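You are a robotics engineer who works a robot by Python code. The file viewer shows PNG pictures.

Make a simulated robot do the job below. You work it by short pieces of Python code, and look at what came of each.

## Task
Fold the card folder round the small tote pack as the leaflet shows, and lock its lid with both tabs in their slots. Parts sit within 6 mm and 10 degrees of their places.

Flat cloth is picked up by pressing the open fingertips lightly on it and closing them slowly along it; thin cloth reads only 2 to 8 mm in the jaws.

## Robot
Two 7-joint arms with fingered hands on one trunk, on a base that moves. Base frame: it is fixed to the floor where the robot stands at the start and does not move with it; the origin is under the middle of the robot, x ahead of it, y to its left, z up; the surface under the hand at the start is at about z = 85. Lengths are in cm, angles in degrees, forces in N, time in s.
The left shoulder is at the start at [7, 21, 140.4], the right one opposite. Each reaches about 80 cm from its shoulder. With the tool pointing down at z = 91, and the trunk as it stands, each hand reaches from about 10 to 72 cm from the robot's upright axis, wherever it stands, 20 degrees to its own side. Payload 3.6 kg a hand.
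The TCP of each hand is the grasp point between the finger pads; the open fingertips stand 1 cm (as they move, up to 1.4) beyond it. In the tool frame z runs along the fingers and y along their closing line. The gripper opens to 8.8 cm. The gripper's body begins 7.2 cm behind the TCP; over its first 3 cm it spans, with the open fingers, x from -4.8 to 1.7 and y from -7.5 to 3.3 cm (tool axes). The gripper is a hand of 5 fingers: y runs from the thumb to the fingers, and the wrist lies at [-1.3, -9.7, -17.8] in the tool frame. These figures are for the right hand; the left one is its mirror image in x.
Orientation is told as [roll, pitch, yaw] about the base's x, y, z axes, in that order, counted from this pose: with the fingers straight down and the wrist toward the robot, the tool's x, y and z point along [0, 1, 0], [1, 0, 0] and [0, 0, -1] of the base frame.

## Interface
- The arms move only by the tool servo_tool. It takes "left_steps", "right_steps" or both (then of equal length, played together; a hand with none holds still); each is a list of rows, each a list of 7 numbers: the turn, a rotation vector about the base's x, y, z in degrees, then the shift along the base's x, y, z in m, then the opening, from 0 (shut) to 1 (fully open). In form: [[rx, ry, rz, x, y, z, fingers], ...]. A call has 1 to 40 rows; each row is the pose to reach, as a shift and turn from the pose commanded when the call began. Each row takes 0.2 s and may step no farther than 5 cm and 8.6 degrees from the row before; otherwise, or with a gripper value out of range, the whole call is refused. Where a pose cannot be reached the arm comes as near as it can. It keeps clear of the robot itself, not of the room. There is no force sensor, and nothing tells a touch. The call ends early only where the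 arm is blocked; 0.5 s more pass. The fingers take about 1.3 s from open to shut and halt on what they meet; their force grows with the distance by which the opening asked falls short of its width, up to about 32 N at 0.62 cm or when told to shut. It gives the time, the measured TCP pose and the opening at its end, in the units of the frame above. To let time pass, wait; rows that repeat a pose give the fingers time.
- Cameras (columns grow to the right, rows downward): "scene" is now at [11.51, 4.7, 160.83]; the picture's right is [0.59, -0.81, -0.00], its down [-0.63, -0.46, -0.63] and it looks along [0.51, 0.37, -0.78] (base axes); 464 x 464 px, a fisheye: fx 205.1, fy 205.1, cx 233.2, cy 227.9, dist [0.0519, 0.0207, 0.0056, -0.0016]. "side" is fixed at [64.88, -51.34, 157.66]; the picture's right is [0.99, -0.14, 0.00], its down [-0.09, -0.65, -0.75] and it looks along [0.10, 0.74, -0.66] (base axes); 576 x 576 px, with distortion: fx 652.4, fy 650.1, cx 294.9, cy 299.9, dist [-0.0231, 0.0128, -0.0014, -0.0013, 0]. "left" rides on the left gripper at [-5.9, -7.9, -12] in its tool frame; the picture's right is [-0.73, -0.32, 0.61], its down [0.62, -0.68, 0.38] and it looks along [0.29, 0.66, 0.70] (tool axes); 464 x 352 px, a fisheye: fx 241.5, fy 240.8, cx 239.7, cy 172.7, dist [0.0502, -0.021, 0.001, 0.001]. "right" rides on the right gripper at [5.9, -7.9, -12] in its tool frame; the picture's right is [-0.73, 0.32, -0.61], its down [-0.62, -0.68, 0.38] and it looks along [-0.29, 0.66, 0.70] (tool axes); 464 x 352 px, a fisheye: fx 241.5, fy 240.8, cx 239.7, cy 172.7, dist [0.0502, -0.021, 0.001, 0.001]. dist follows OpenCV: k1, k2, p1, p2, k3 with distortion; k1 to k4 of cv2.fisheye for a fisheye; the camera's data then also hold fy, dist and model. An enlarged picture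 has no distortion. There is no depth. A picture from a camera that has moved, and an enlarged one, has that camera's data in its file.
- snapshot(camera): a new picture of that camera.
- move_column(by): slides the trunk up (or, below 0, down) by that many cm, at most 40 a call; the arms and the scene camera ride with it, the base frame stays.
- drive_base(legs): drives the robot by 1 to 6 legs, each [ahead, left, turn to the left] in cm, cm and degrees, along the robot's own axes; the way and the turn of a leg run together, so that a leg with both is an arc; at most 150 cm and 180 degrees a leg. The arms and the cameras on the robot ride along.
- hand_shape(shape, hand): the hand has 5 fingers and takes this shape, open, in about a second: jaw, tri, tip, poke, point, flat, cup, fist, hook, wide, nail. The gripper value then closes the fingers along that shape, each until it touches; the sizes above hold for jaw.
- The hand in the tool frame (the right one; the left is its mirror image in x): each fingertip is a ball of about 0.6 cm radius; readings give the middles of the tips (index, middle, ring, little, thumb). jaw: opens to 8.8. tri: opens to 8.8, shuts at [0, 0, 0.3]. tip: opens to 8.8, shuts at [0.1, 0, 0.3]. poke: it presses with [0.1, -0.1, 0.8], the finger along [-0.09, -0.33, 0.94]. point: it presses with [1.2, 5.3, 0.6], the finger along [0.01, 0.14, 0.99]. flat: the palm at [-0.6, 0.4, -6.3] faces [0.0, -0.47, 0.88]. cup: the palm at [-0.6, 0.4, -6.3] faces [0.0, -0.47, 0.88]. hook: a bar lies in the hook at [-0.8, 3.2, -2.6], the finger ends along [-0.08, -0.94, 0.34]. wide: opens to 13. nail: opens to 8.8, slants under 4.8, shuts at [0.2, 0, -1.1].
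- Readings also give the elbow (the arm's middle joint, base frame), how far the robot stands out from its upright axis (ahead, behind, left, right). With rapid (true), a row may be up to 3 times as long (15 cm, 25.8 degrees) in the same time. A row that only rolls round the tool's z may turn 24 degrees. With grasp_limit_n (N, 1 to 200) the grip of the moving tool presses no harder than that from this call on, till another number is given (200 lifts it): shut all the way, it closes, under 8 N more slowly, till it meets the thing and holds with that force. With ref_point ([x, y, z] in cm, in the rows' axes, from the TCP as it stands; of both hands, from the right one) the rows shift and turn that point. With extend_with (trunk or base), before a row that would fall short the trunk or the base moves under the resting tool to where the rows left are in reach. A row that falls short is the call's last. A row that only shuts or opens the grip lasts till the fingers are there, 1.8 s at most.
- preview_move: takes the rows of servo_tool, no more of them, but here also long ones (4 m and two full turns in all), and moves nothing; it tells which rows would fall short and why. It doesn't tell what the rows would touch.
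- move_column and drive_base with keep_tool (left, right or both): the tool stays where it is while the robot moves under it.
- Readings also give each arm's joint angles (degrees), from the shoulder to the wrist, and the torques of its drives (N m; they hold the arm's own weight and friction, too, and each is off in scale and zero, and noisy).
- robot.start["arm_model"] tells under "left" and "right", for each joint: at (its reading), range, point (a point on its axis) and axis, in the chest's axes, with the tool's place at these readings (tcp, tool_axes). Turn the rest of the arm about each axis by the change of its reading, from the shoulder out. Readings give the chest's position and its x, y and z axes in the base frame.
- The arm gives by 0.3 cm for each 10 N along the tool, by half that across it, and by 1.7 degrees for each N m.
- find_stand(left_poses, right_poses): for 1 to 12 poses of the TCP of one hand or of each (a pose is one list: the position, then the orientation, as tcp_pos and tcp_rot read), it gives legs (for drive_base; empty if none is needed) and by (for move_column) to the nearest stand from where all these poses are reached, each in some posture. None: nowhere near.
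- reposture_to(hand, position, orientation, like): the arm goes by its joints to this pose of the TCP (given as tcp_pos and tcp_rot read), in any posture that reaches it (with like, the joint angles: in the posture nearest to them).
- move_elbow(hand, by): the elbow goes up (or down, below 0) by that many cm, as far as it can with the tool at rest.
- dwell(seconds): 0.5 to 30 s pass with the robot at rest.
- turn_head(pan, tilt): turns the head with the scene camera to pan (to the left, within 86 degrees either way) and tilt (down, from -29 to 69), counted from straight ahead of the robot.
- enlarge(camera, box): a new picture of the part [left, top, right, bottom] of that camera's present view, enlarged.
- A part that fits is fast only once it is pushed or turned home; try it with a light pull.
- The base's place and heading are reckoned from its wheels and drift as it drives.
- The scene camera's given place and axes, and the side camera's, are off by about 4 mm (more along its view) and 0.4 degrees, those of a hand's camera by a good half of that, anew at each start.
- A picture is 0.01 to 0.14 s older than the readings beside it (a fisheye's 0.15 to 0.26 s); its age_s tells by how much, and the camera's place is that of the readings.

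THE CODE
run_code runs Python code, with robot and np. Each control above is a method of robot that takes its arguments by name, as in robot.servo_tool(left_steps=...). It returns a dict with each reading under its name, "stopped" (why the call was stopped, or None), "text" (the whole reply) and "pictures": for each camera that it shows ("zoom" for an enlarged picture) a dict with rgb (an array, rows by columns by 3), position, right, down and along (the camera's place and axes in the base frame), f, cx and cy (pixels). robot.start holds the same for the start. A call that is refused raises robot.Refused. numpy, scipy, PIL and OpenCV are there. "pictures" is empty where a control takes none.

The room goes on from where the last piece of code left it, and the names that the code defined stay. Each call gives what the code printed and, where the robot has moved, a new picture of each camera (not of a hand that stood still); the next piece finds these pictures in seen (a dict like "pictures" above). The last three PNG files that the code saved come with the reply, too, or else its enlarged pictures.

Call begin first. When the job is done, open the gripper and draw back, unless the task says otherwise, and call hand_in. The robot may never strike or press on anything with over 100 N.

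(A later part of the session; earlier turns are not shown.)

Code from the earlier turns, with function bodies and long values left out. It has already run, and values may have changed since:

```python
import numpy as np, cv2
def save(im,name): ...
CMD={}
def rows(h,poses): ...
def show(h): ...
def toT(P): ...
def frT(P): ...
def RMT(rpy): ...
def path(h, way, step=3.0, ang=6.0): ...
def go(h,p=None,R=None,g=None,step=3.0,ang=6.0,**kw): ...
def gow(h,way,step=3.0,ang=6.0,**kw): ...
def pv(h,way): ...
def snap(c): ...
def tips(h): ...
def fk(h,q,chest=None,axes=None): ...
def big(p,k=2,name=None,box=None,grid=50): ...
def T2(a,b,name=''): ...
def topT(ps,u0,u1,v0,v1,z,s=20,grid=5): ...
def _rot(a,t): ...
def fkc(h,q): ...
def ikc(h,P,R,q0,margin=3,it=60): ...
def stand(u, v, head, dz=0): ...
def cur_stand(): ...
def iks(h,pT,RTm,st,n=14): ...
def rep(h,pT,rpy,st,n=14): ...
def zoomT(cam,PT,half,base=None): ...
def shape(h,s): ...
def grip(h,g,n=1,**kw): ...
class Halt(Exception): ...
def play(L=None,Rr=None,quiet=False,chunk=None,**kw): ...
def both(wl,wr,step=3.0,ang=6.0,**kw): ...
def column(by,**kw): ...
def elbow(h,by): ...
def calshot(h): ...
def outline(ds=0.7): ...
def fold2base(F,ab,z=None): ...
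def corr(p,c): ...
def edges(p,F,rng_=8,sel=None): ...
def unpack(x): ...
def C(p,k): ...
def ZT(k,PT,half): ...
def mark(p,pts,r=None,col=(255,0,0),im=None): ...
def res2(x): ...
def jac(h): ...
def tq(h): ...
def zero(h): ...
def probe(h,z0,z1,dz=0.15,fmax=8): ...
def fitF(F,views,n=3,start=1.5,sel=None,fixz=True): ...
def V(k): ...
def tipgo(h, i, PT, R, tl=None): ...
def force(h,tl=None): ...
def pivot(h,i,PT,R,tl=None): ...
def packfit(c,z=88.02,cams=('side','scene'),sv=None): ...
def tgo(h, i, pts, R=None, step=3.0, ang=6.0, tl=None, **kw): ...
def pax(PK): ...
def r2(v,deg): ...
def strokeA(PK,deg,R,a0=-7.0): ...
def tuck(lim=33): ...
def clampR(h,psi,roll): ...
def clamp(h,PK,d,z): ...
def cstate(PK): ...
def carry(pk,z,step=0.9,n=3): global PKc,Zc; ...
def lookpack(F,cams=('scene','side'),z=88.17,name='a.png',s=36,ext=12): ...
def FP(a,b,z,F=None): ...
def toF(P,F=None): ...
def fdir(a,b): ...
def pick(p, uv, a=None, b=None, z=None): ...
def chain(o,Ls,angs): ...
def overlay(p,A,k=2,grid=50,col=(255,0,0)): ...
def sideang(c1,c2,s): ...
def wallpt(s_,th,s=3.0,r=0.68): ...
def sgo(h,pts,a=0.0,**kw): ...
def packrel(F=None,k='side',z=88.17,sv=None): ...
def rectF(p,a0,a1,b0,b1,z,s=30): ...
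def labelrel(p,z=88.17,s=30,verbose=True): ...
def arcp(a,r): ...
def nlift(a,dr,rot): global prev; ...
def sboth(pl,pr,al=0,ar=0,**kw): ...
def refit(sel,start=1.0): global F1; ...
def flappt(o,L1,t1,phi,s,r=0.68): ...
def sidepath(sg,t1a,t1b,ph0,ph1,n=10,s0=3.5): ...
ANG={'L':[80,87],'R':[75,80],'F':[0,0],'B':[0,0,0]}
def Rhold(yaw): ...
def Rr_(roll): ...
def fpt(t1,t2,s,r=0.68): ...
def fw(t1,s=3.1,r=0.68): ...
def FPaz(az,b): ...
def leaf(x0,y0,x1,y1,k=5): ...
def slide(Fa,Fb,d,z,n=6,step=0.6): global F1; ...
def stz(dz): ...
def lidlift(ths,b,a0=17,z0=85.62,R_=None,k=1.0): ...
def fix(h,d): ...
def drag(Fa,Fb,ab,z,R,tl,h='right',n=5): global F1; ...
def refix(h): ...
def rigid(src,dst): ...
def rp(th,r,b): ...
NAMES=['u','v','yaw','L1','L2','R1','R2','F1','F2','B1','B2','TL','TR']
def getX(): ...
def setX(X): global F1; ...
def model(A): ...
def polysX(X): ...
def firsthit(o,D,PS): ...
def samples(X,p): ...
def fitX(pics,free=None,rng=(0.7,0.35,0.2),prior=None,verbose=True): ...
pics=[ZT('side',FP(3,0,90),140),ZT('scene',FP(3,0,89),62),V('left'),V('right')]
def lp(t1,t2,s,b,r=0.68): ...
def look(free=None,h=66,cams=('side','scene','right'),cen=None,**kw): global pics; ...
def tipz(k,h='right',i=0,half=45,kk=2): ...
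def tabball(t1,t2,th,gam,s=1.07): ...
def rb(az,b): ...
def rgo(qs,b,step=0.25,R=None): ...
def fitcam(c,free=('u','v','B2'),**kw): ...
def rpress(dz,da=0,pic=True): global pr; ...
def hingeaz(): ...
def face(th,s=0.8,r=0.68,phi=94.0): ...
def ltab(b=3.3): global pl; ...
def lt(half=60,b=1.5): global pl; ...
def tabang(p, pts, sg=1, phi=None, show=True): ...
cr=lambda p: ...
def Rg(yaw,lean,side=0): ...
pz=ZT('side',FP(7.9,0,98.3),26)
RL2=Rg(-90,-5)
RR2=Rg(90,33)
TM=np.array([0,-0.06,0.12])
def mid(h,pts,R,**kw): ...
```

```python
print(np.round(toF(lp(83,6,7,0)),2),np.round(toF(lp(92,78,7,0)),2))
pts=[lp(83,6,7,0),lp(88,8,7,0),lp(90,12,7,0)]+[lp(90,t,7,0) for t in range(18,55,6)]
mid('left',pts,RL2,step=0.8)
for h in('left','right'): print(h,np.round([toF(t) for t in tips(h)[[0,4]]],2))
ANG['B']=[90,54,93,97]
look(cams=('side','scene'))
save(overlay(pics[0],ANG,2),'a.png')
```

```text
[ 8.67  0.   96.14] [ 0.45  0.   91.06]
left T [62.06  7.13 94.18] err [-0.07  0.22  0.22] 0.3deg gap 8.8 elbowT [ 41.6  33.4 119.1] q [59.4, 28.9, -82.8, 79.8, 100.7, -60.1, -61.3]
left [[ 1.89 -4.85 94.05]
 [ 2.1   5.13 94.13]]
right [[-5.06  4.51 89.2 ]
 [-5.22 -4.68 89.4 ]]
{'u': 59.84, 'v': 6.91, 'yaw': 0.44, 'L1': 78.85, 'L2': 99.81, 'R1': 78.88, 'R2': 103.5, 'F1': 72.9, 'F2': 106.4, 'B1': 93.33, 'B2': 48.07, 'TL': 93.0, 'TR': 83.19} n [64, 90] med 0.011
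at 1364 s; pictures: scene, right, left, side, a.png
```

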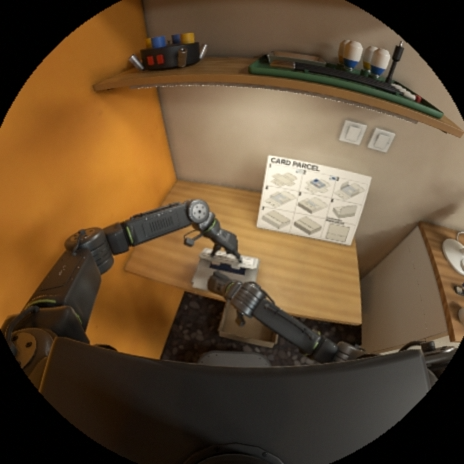

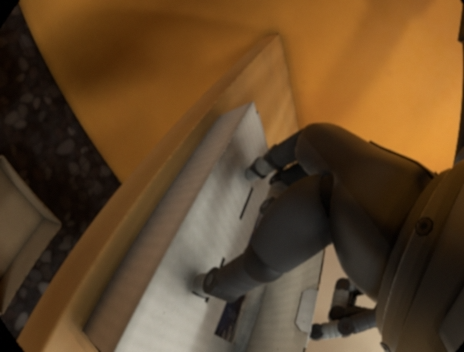

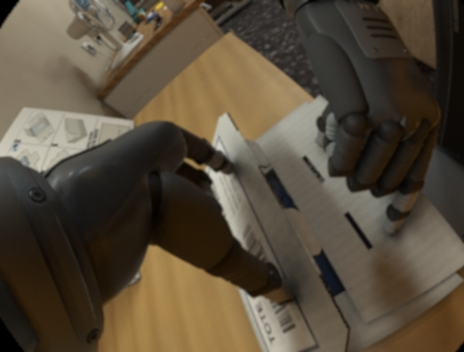

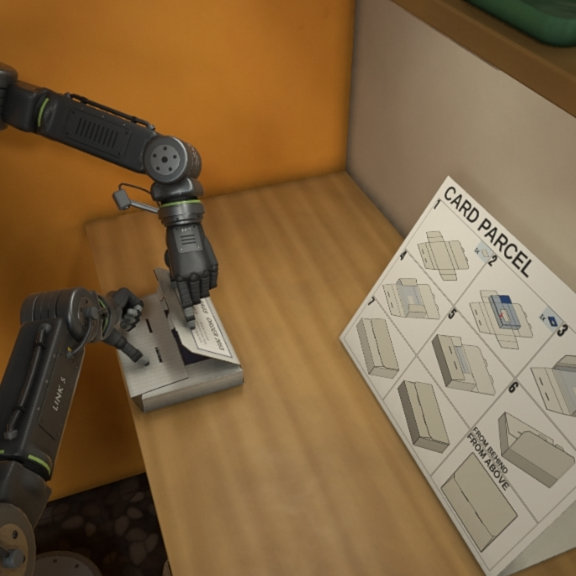

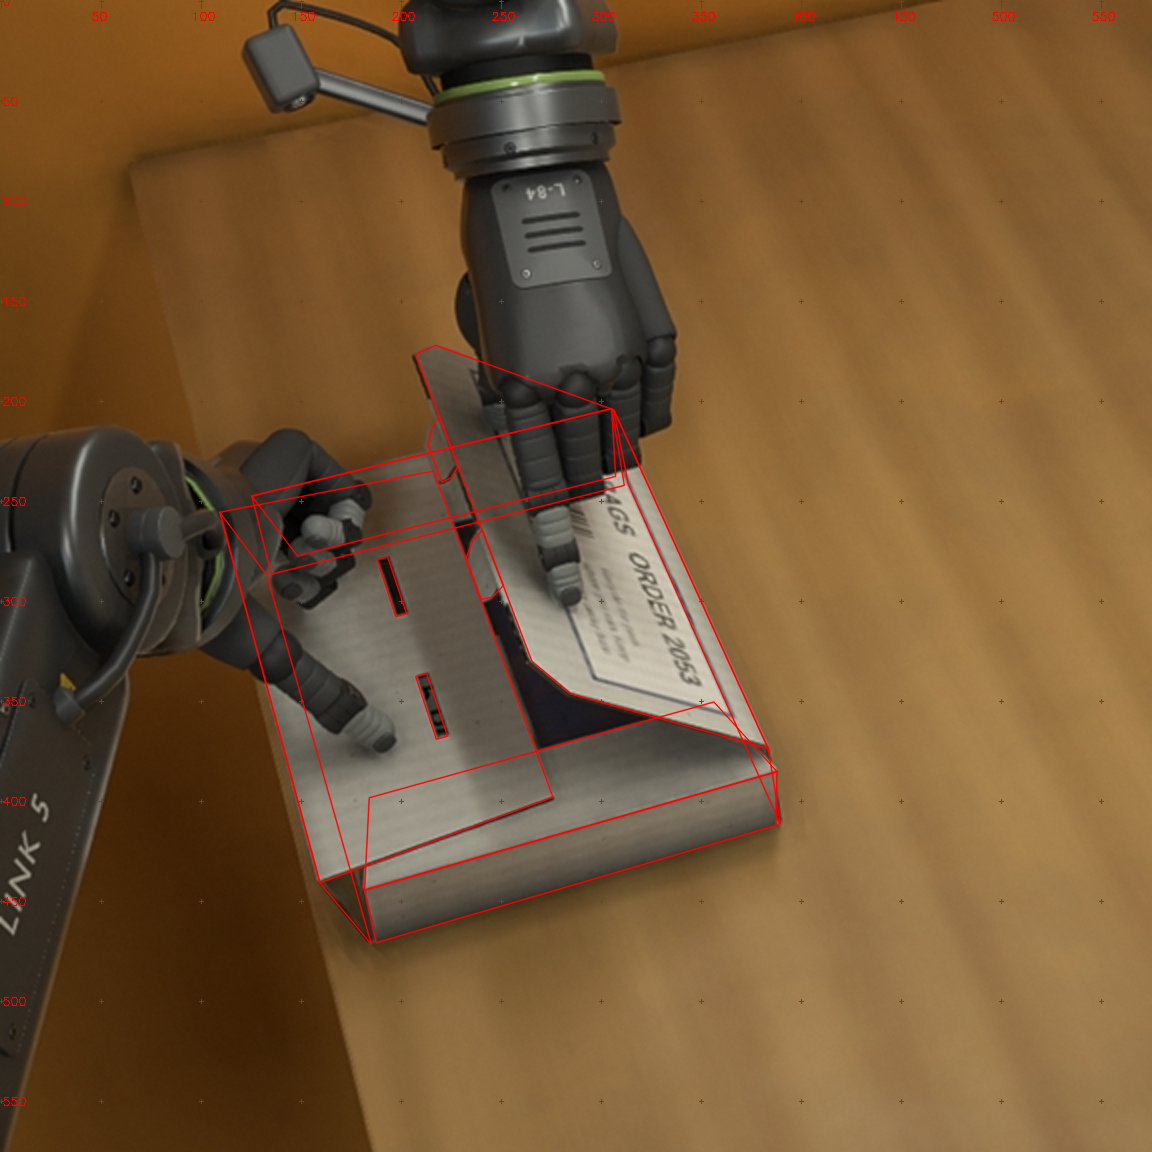

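```python
pts=[lp(90,t,7,0) for t in (60,66,72,76,80)]
mid('left',pts,RL2,step=0.6)
for h in('left','right'): print(h,np.round([toF(t) for t in tips(h)[[0,4]]],2))
ANG['B']=[92,76,93,97]
look(free=NAMES[:11],cams=('side','scene'))
save(overlay(pics[0],ANG,2),'a.png')
pz=ZT('side',FP(-2.2,0,89.5),30); save(big(pz,2,grid=50),'b.png')
```

```text
left T [60.41  7.   91.28] err [-0.04  0.14  0.1 ] 0.4deg gap 7.51 elbowT [ 40.4  33.1 117.8] q [56.0, 29.5, -83.5, 80.4, 98.8, -57.3, -62.3]
left [[ 0.35 -3.93 90.91]
 [ 0.63  5.05 91.22]]
right [[-5.    4.47 89.44]
 [-5.44 -4.5  89.56]]
{'u': 59.77, 'v': 6.85, 'yaw': 0.5, 'L1': 81.62, 'L2': 99.8, 'R1': 79.25, 'R2': 101.52, 'F1': 73.34, 'F2': 104.98, 'B1': 92.72, 'B2': 76.51, 'TL': 93.0, 'TR': 97.0} n [48, 50] med 0.008
at 1371 s; pictures: scene, left, side, a.png, b.png
```

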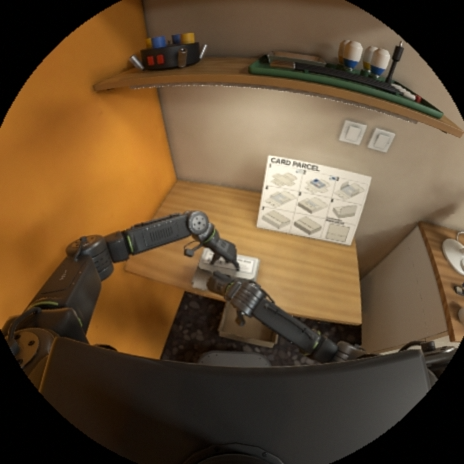

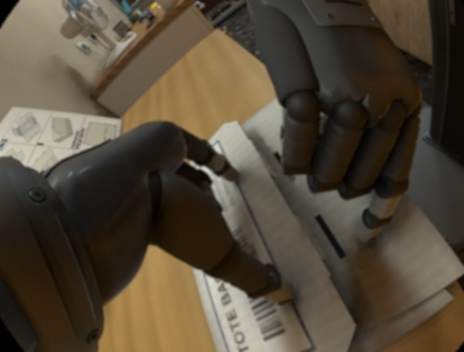

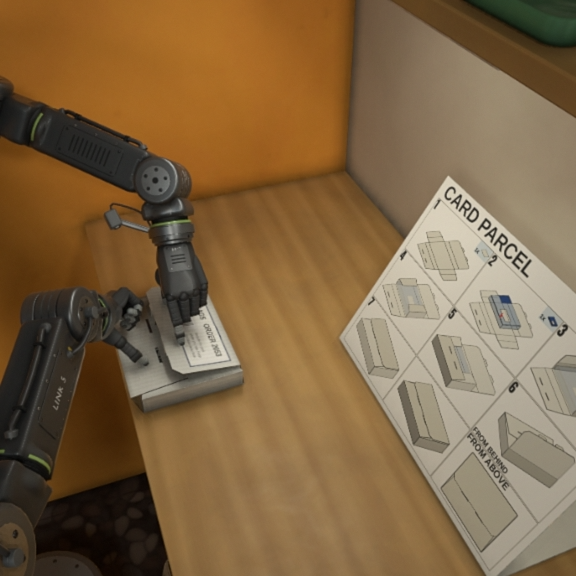

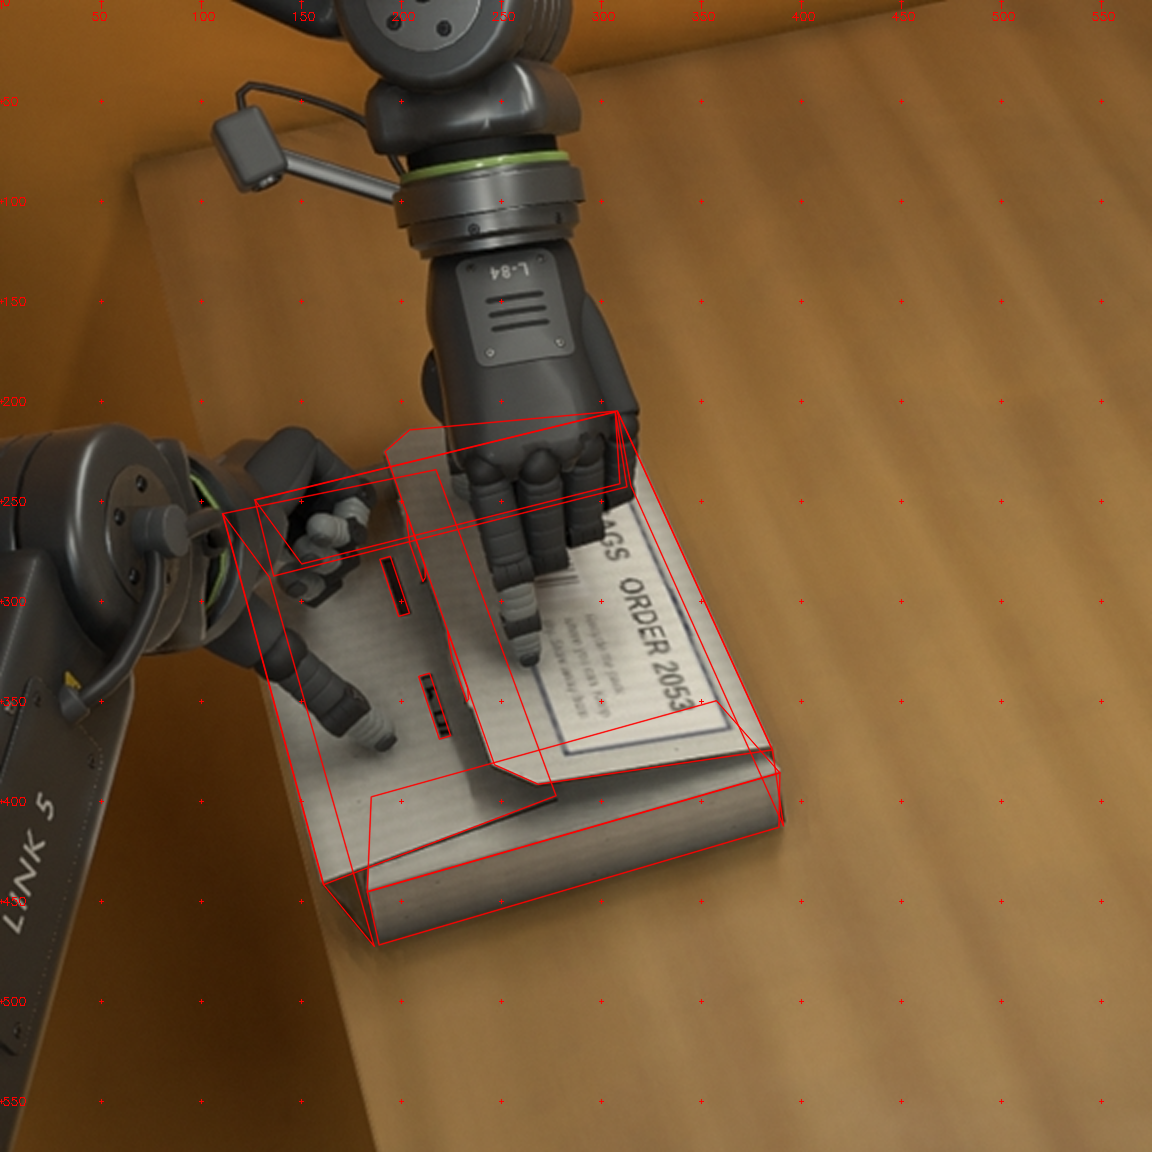

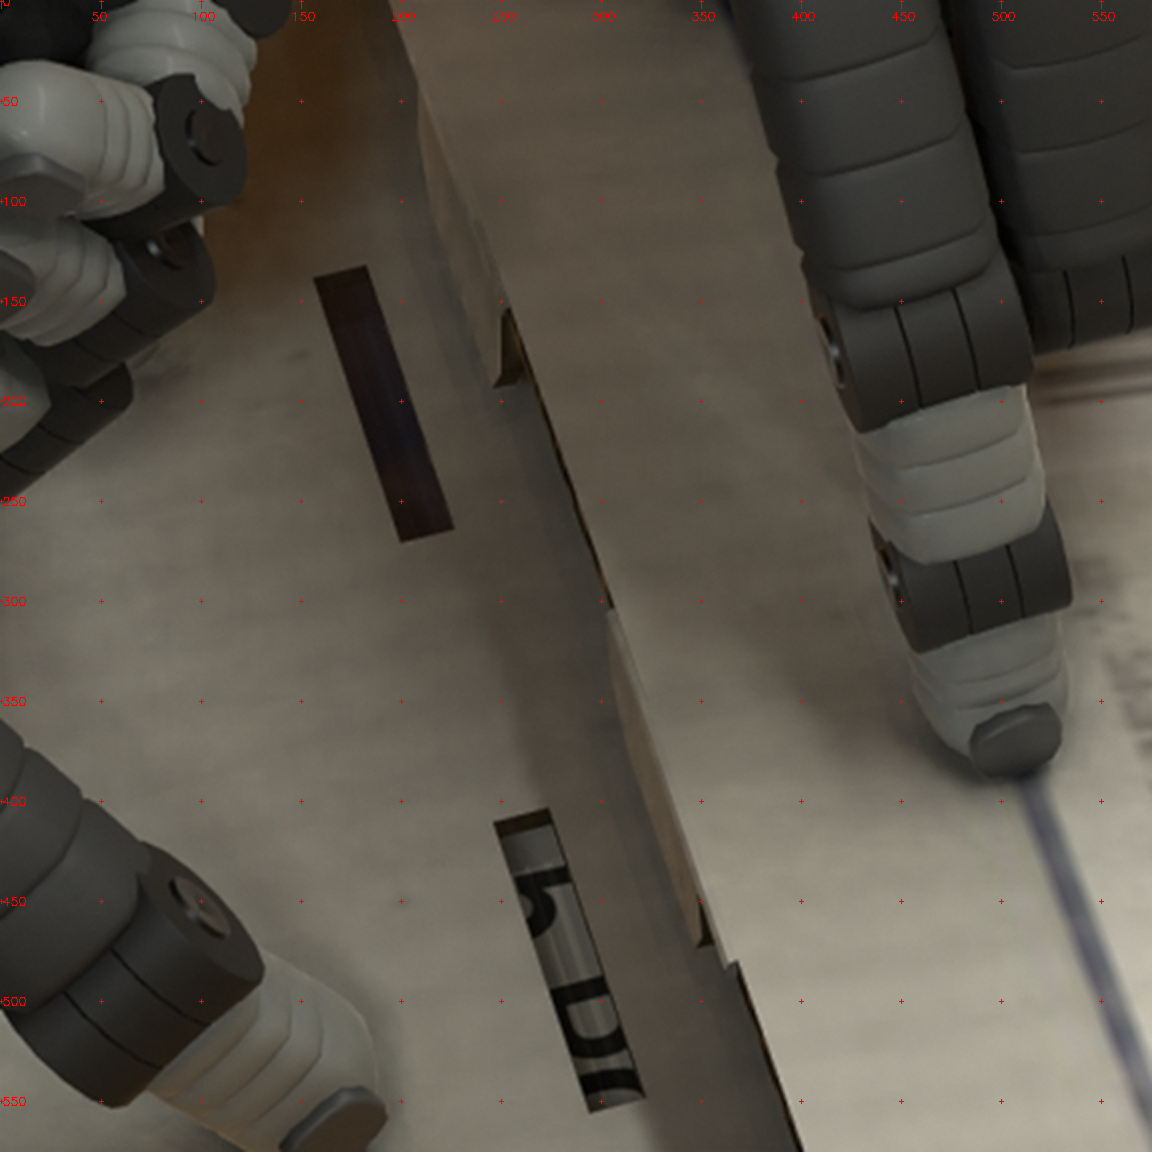

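```python
def gapT():
    F=ANG['F'];B=ANG['B']
    cf=chain(7.37,[3.9,5.25],F); slot=np.array([-cf[2][0],cf[2][1]])
    out=[]
    for t in B[2:4]:
        c=chain(7.37,[4.05,9.5,1.07],[B[0],B[1],t]); out.append((c[3]-slot).round(2))
    print('tab tip - slot (a,z): L',out[0],'R',out[1],'root',(c[2]-slot).round(2))
gapT()
def shift(h,da=0,db=0,dz=0,step=0.2,**kw):
    P=toT(CMD[h][0])+fdir(da,db)+[0,0,dz]
    return go(h,P,None,None,step=step,**kw)
shift('right',da=0.9,dz=0.15,step=0.15)
ANG['F']=[84,95]
look(free=NAMES[:11],cams=('side','scene')); gapT()
for h in('left','right'): print(h,np.round([toF(t) for t in tips(h)[[0,4]]],2))
save(overlay(pics[0],ANG,2),'a.png')
pz=ZT('side',FP(-2.2,0,89.5),30); save(big(pz,2,grid=50),'b.png')
```

```text
tab tip - slot (a,z): L [0.95 0.87] R [1.02 0.87] root [1.09 1.93]
right T [55.49  6.96 89.79] err [-0.21  0.05  0.19] 0.3deg gap 7.03 elbowT [ 35.  -29.3 103.7] q [7.1, 14.9, -53.5, 107.6, 2.4, -52.9, -30.6]
{'u': 59.9, 'v': 6.89, 'yaw': 0.43, 'L1': 85.27, 'L2': 98.47, 'R1': 86.07, 'R2': 102.96, 'F1': 79.08, 'F2': 95.95, 'B1': 94.01, 'B2': 76.11, 'TL': 93.0, 'TR': 97.0} n [52, 49] med 0.011
tab tip - slot (a,z): L [0.48 0.32] R [0.55 0.32] root [0.61 1.39]
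left [[ 0.37 -3.97 90.93]
 [ 0.54  5.09 91.18]]
right [[-4.28  4.17 89.45]
 [-4.69 -4.64 89.61]]
at 1378 s; pictures: scene, right, side, a.png, b.png
```

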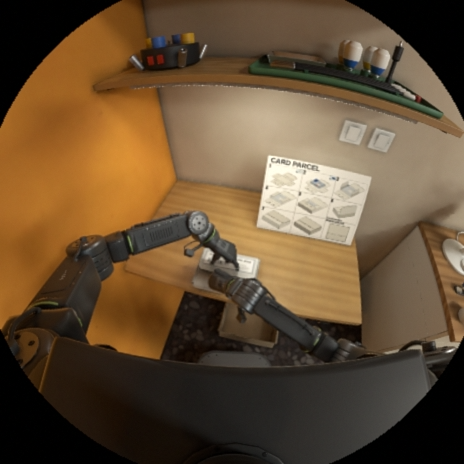

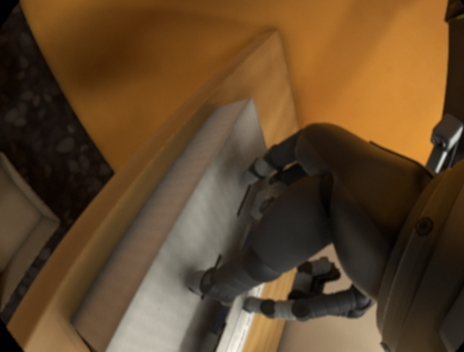

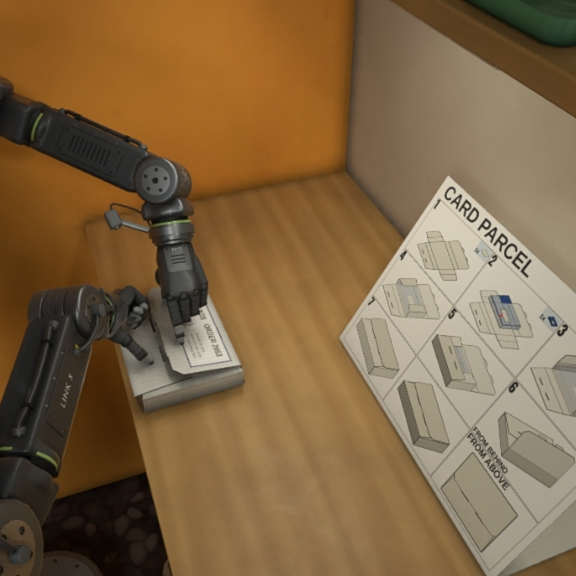

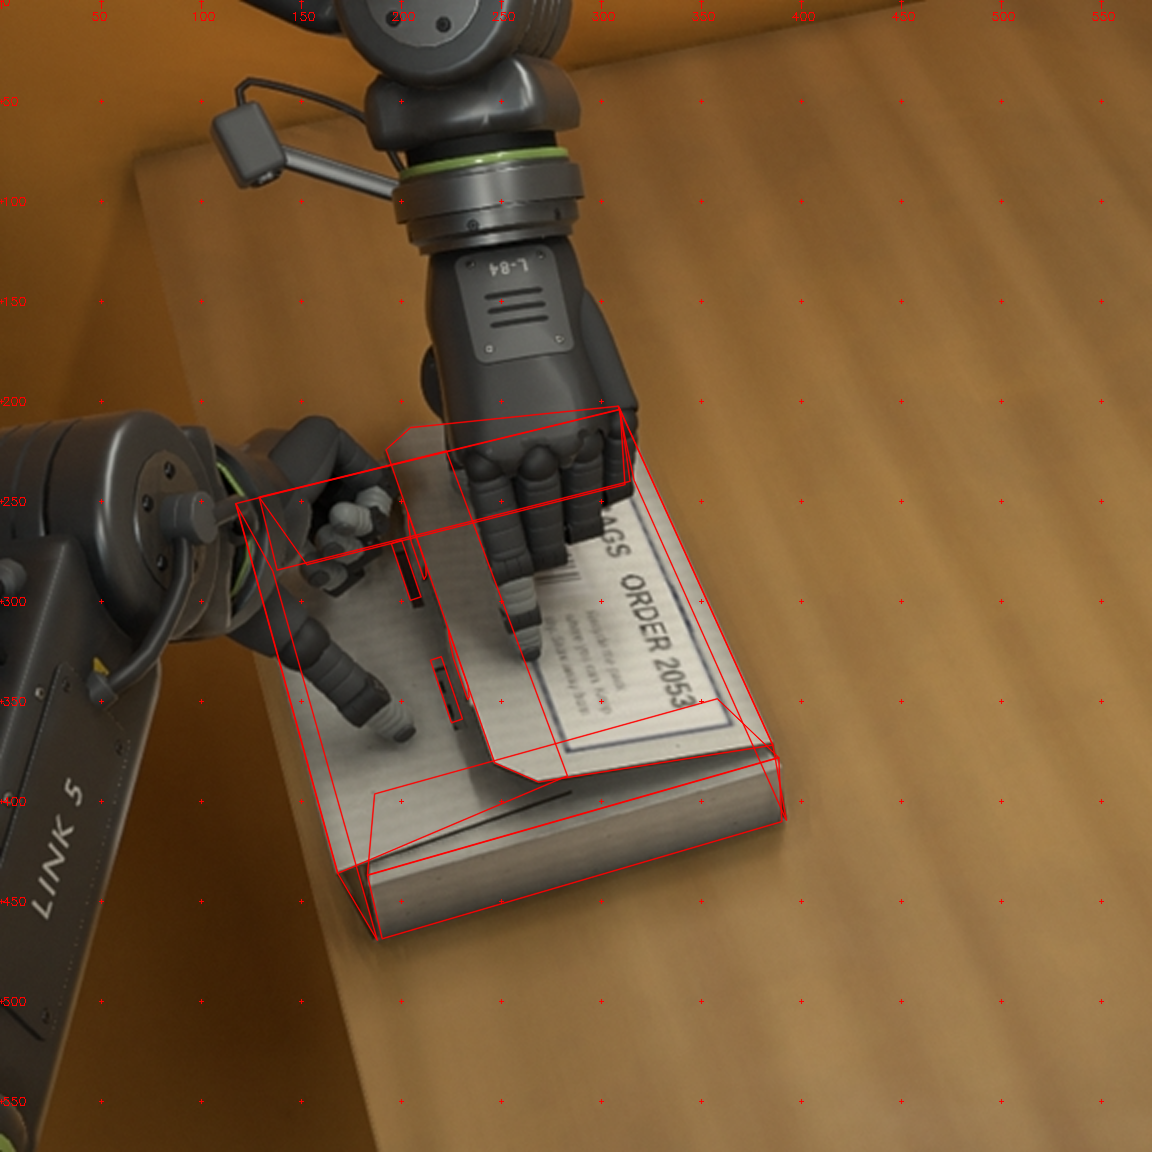

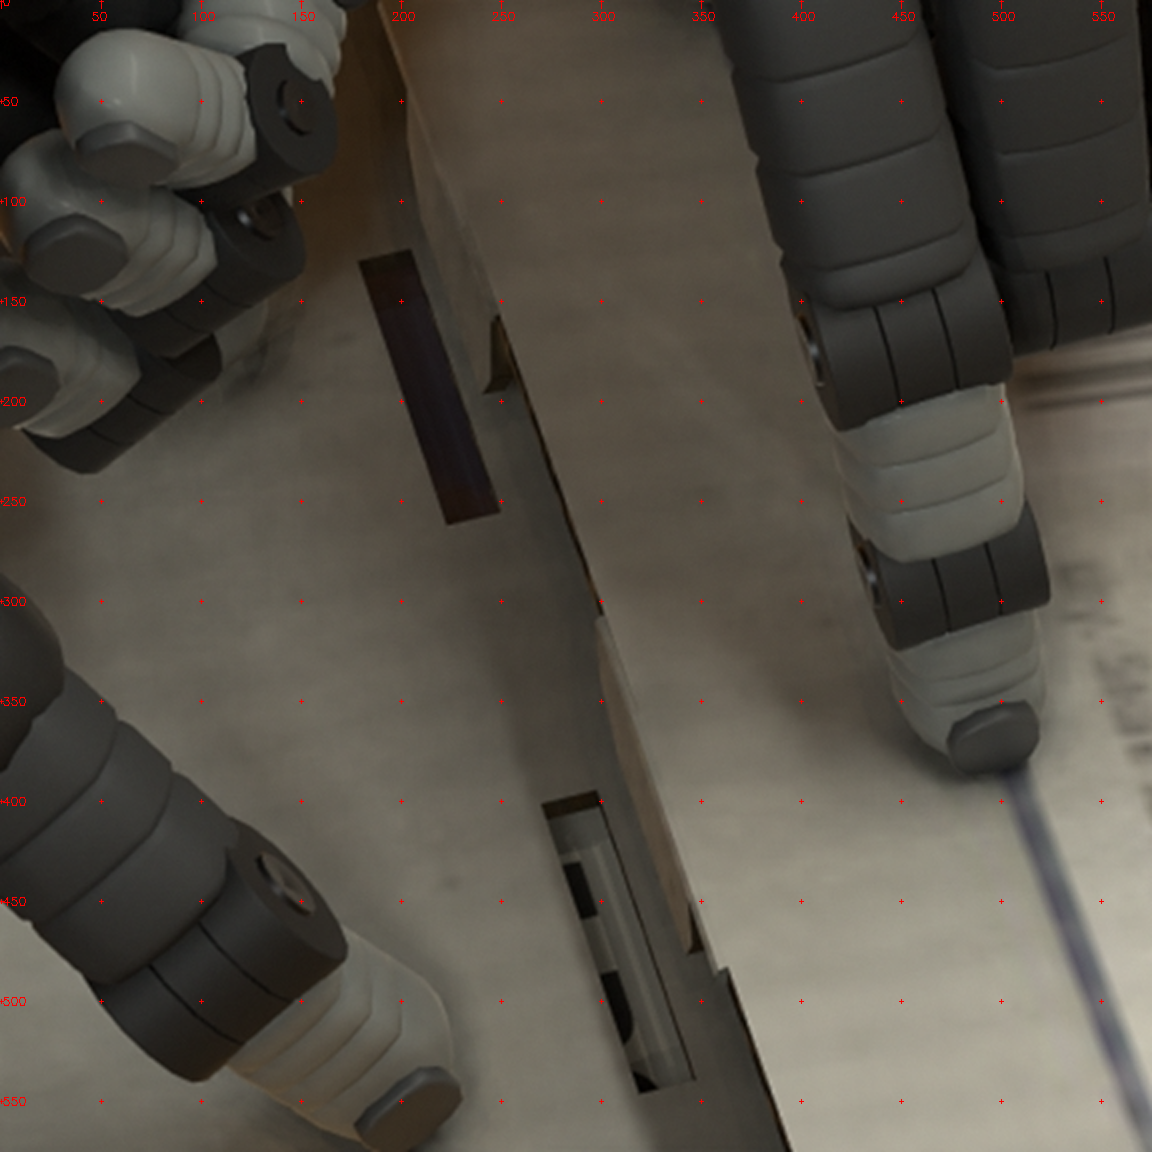

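```python
print('L slot',pick(pz,(223,262),b=1.66),pick(pz,(249,255),b=1.66),'L tab',pick(pz,(241,196),b=1.81),pick(pz,(246,160),b=1.81))
print('R slot',pick(pz,(319,546),b=-4.96),pick(pz,(347,539),b=-4.96),'R tab',pick(pz,(344,476),b=-4.81))
shift('right',da=0.65,dz=0.0,step=0.13)
ANG['F']=[85,94]; ANG['L']=[79,101]; ANG['R']=[79,101]
look(free=['u','v','yaw','F1','B1','B2'],cams=('side','scene')); gapT()
for h in('left','right'): print(h,np.round([toF(t) for t in tips(h)[[0,4]]],2))
save(overlay(pics[0],ANG,2),'a.png')
pz=ZT('side',FP(-2.2,0,89.5),30); save(big(pz,2,grid=50),'b.png')
```

```text
L slot [-2.97  1.66 88.88] [-2.56  1.66 88.88] L tab [-2.49  1.81 90.01] [-2.31  1.81 90.72]
R slot [-2.97 -4.96 88.91] [-2.54 -4.96 88.9 ] R tab [-2.4  -4.81 90.06]
right T [55.96  6.86 89.82] err [-0.39 -0.05  0.22] 0.3deg gap 7.11 elbowT [ 35.4 -29.5 103.4] q [8.0, 14.9, -53.3, 106.8, 3.3, -52.6, -30.9]
{'u': 59.94, 'v': 6.84, 'yaw': 0.48, 'L1': 79.0, 'L2': 101.0, 'R1': 79.0, 'R2': 101.0, 'F1': 83.29, 'F2': 94.0, 'B1': 93.65, 'B2': 76.06, 'TL': 93.0, 'TR': 97.0} n [52, 45] med 0.01
tab tip - slot (a,z): L [0.21 0.56] R [0.29 0.55] root [0.35 1.62]
left [[ 0.37 -3.94 90.86]
 [ 0.49  5.1  91.21]]
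right [[-3.84  4.12 89.5 ]
 [-4.26 -4.7  89.62]]
at 1384 s; pictures: scene, right, side, a.png, b.png
```

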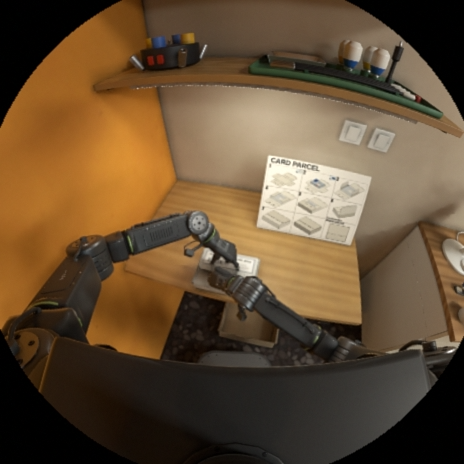

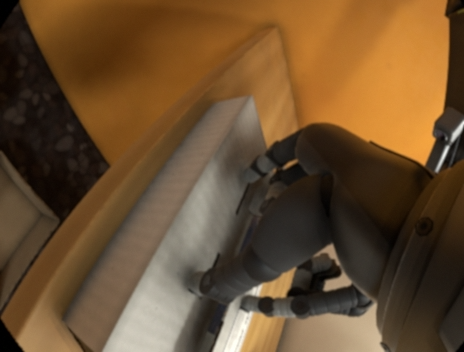

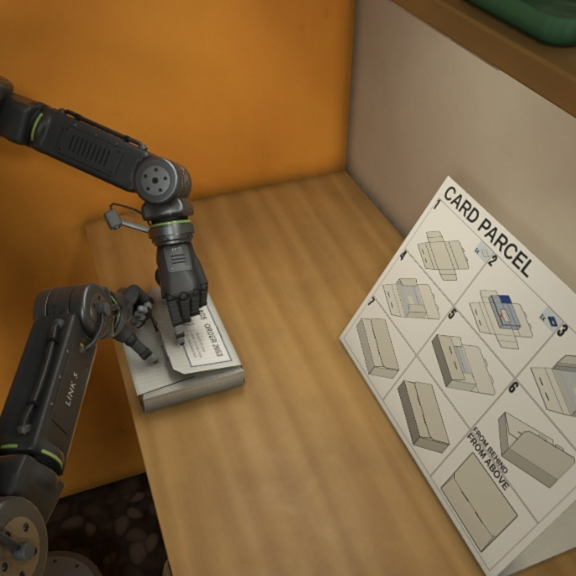

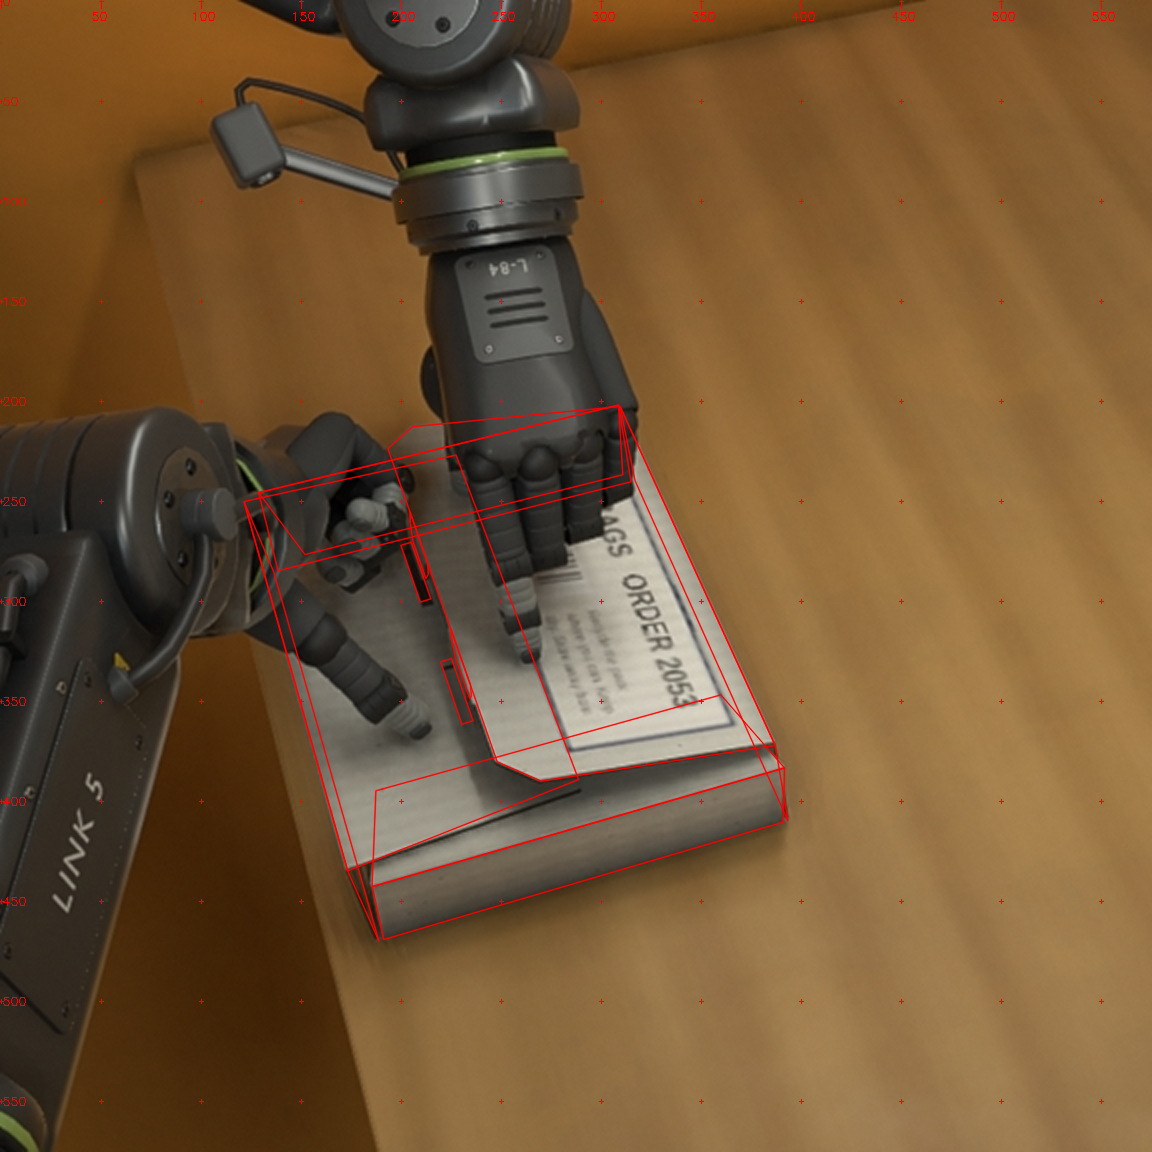

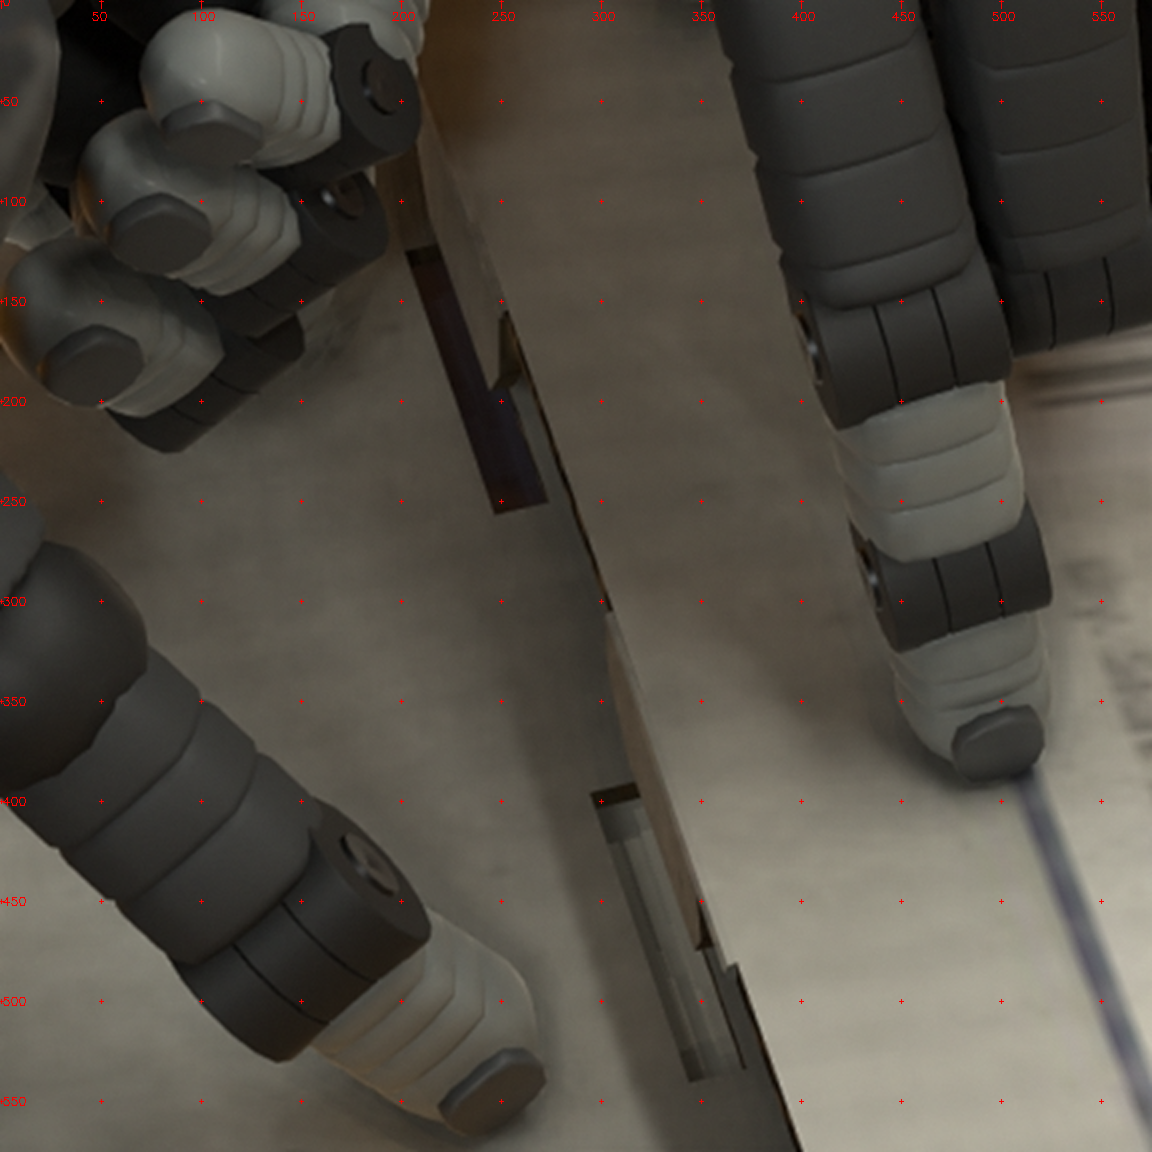

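```python
print('L slot',pick(pz,(246.5,257),b=1.66),pick(pz,(273,250),b=1.66),'L tab root',pick(pz,(250,158),b=1.81),'mid',pick(pz,(249,180),b=1.81),'tip',pick(pz,(245,195),b=2.2))
print('R slot',pick(pz,(344,540),b=-4.96),pick(pz,(372,533),b=-4.96),'R tab mid',pick(pz,(350,452),b=-4.81),'tip',pick(pz,(347.5,474),b=-4.4))
pl=V('left'); pr=V('right')
save(big(pl,2,grid=50),'a.png')
pz2=ZT('side',FP(-2.4,-3.6,89.6),16); save(big(pz2,2,grid=50),'b.png')
```

```text
L slot [-2.64  1.66 88.9 ] [-2.22  1.66 88.9 ] L tab root [-2.29  1.81 90.79] mid [-2.36  1.81 90.34] tip [-2.43  2.2  89.7 ]
R slot [-2.63 -4.96 88.94] [-2.21 -4.96 88.93] R tab mid [-2.3  -4.81 90.57] tip [-2.35 -4.4  89.72]
at 1387 s; pictures: a.png, b.png
```

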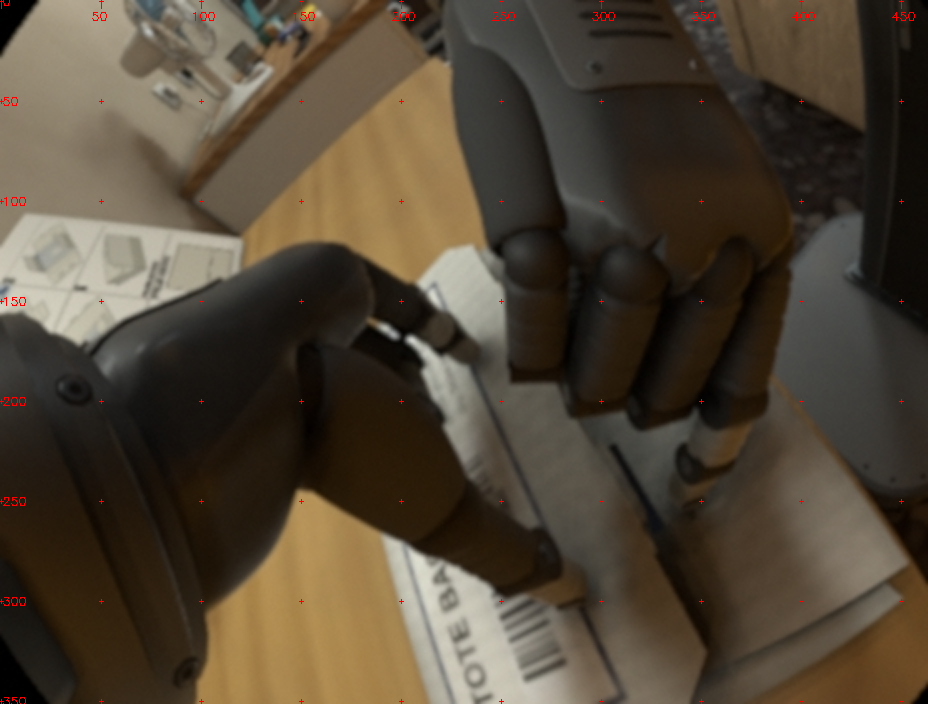

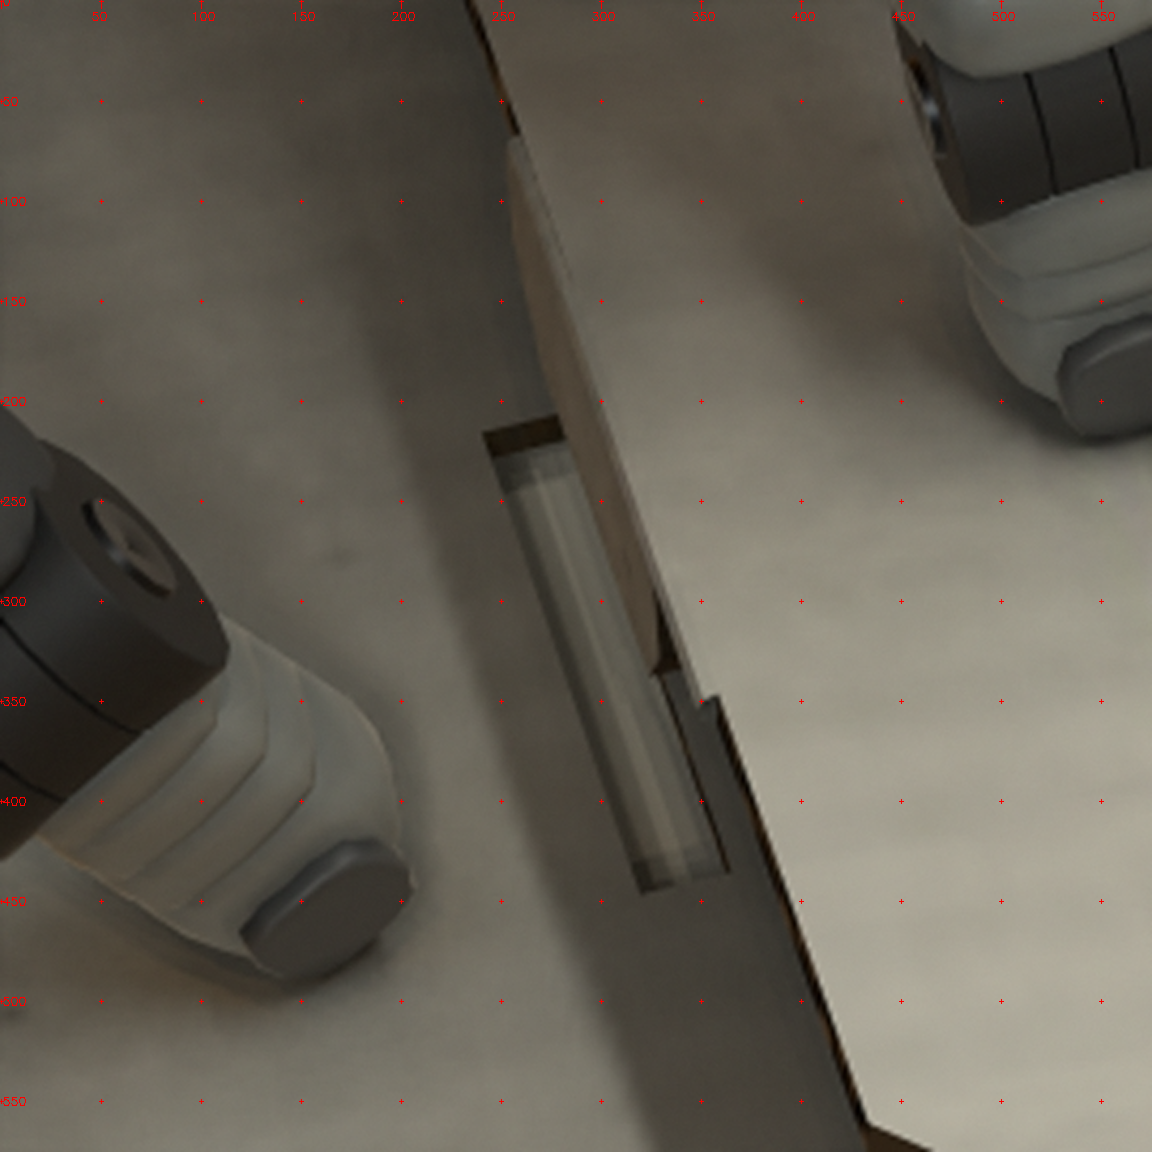

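```python
zero('left')
shift('right',da=0.25,dz=0.0,step=0.13)
shift('left',da=-0.1,dz=-0.45,step=0.15)
for h in('left','right'): print(h,np.round([toF(t) for t in tips(h)[[0,4]]],2))
print(force('left',TM))
pz=ZT('side',FP(-2.2,0,89.5),30); save(big(pz,2,grid=50),'b.png')
```

```text
right T [56.34  6.95 89.74] err [-0.25  0.04  0.14] 0.2deg gap 6.99 elbowT [ 35.7 -30.1 103.5] q [8.4, 15.0, -53.1, 106.5, 3.9, -52.4, -31.1]
left T [60.25  7.03 90.81] err [-0.09  0.17  0.08] 0.5deg gap 7.62 elbowT [ 40.1  33.2 117.8] q [55.5, 29.3, -83.5, 79.7, 98.8, -57.2, -63.0]
left [[ 0.22 -3.86 90.39]
 [ 0.38  5.15 90.74]]
right [[-3.37  4.32 89.34]
 [-3.78 -4.62 89.51]]
[-0.1 -0.5  0.2]
at 1392 s; pictures: scene, left, side, b.png
```

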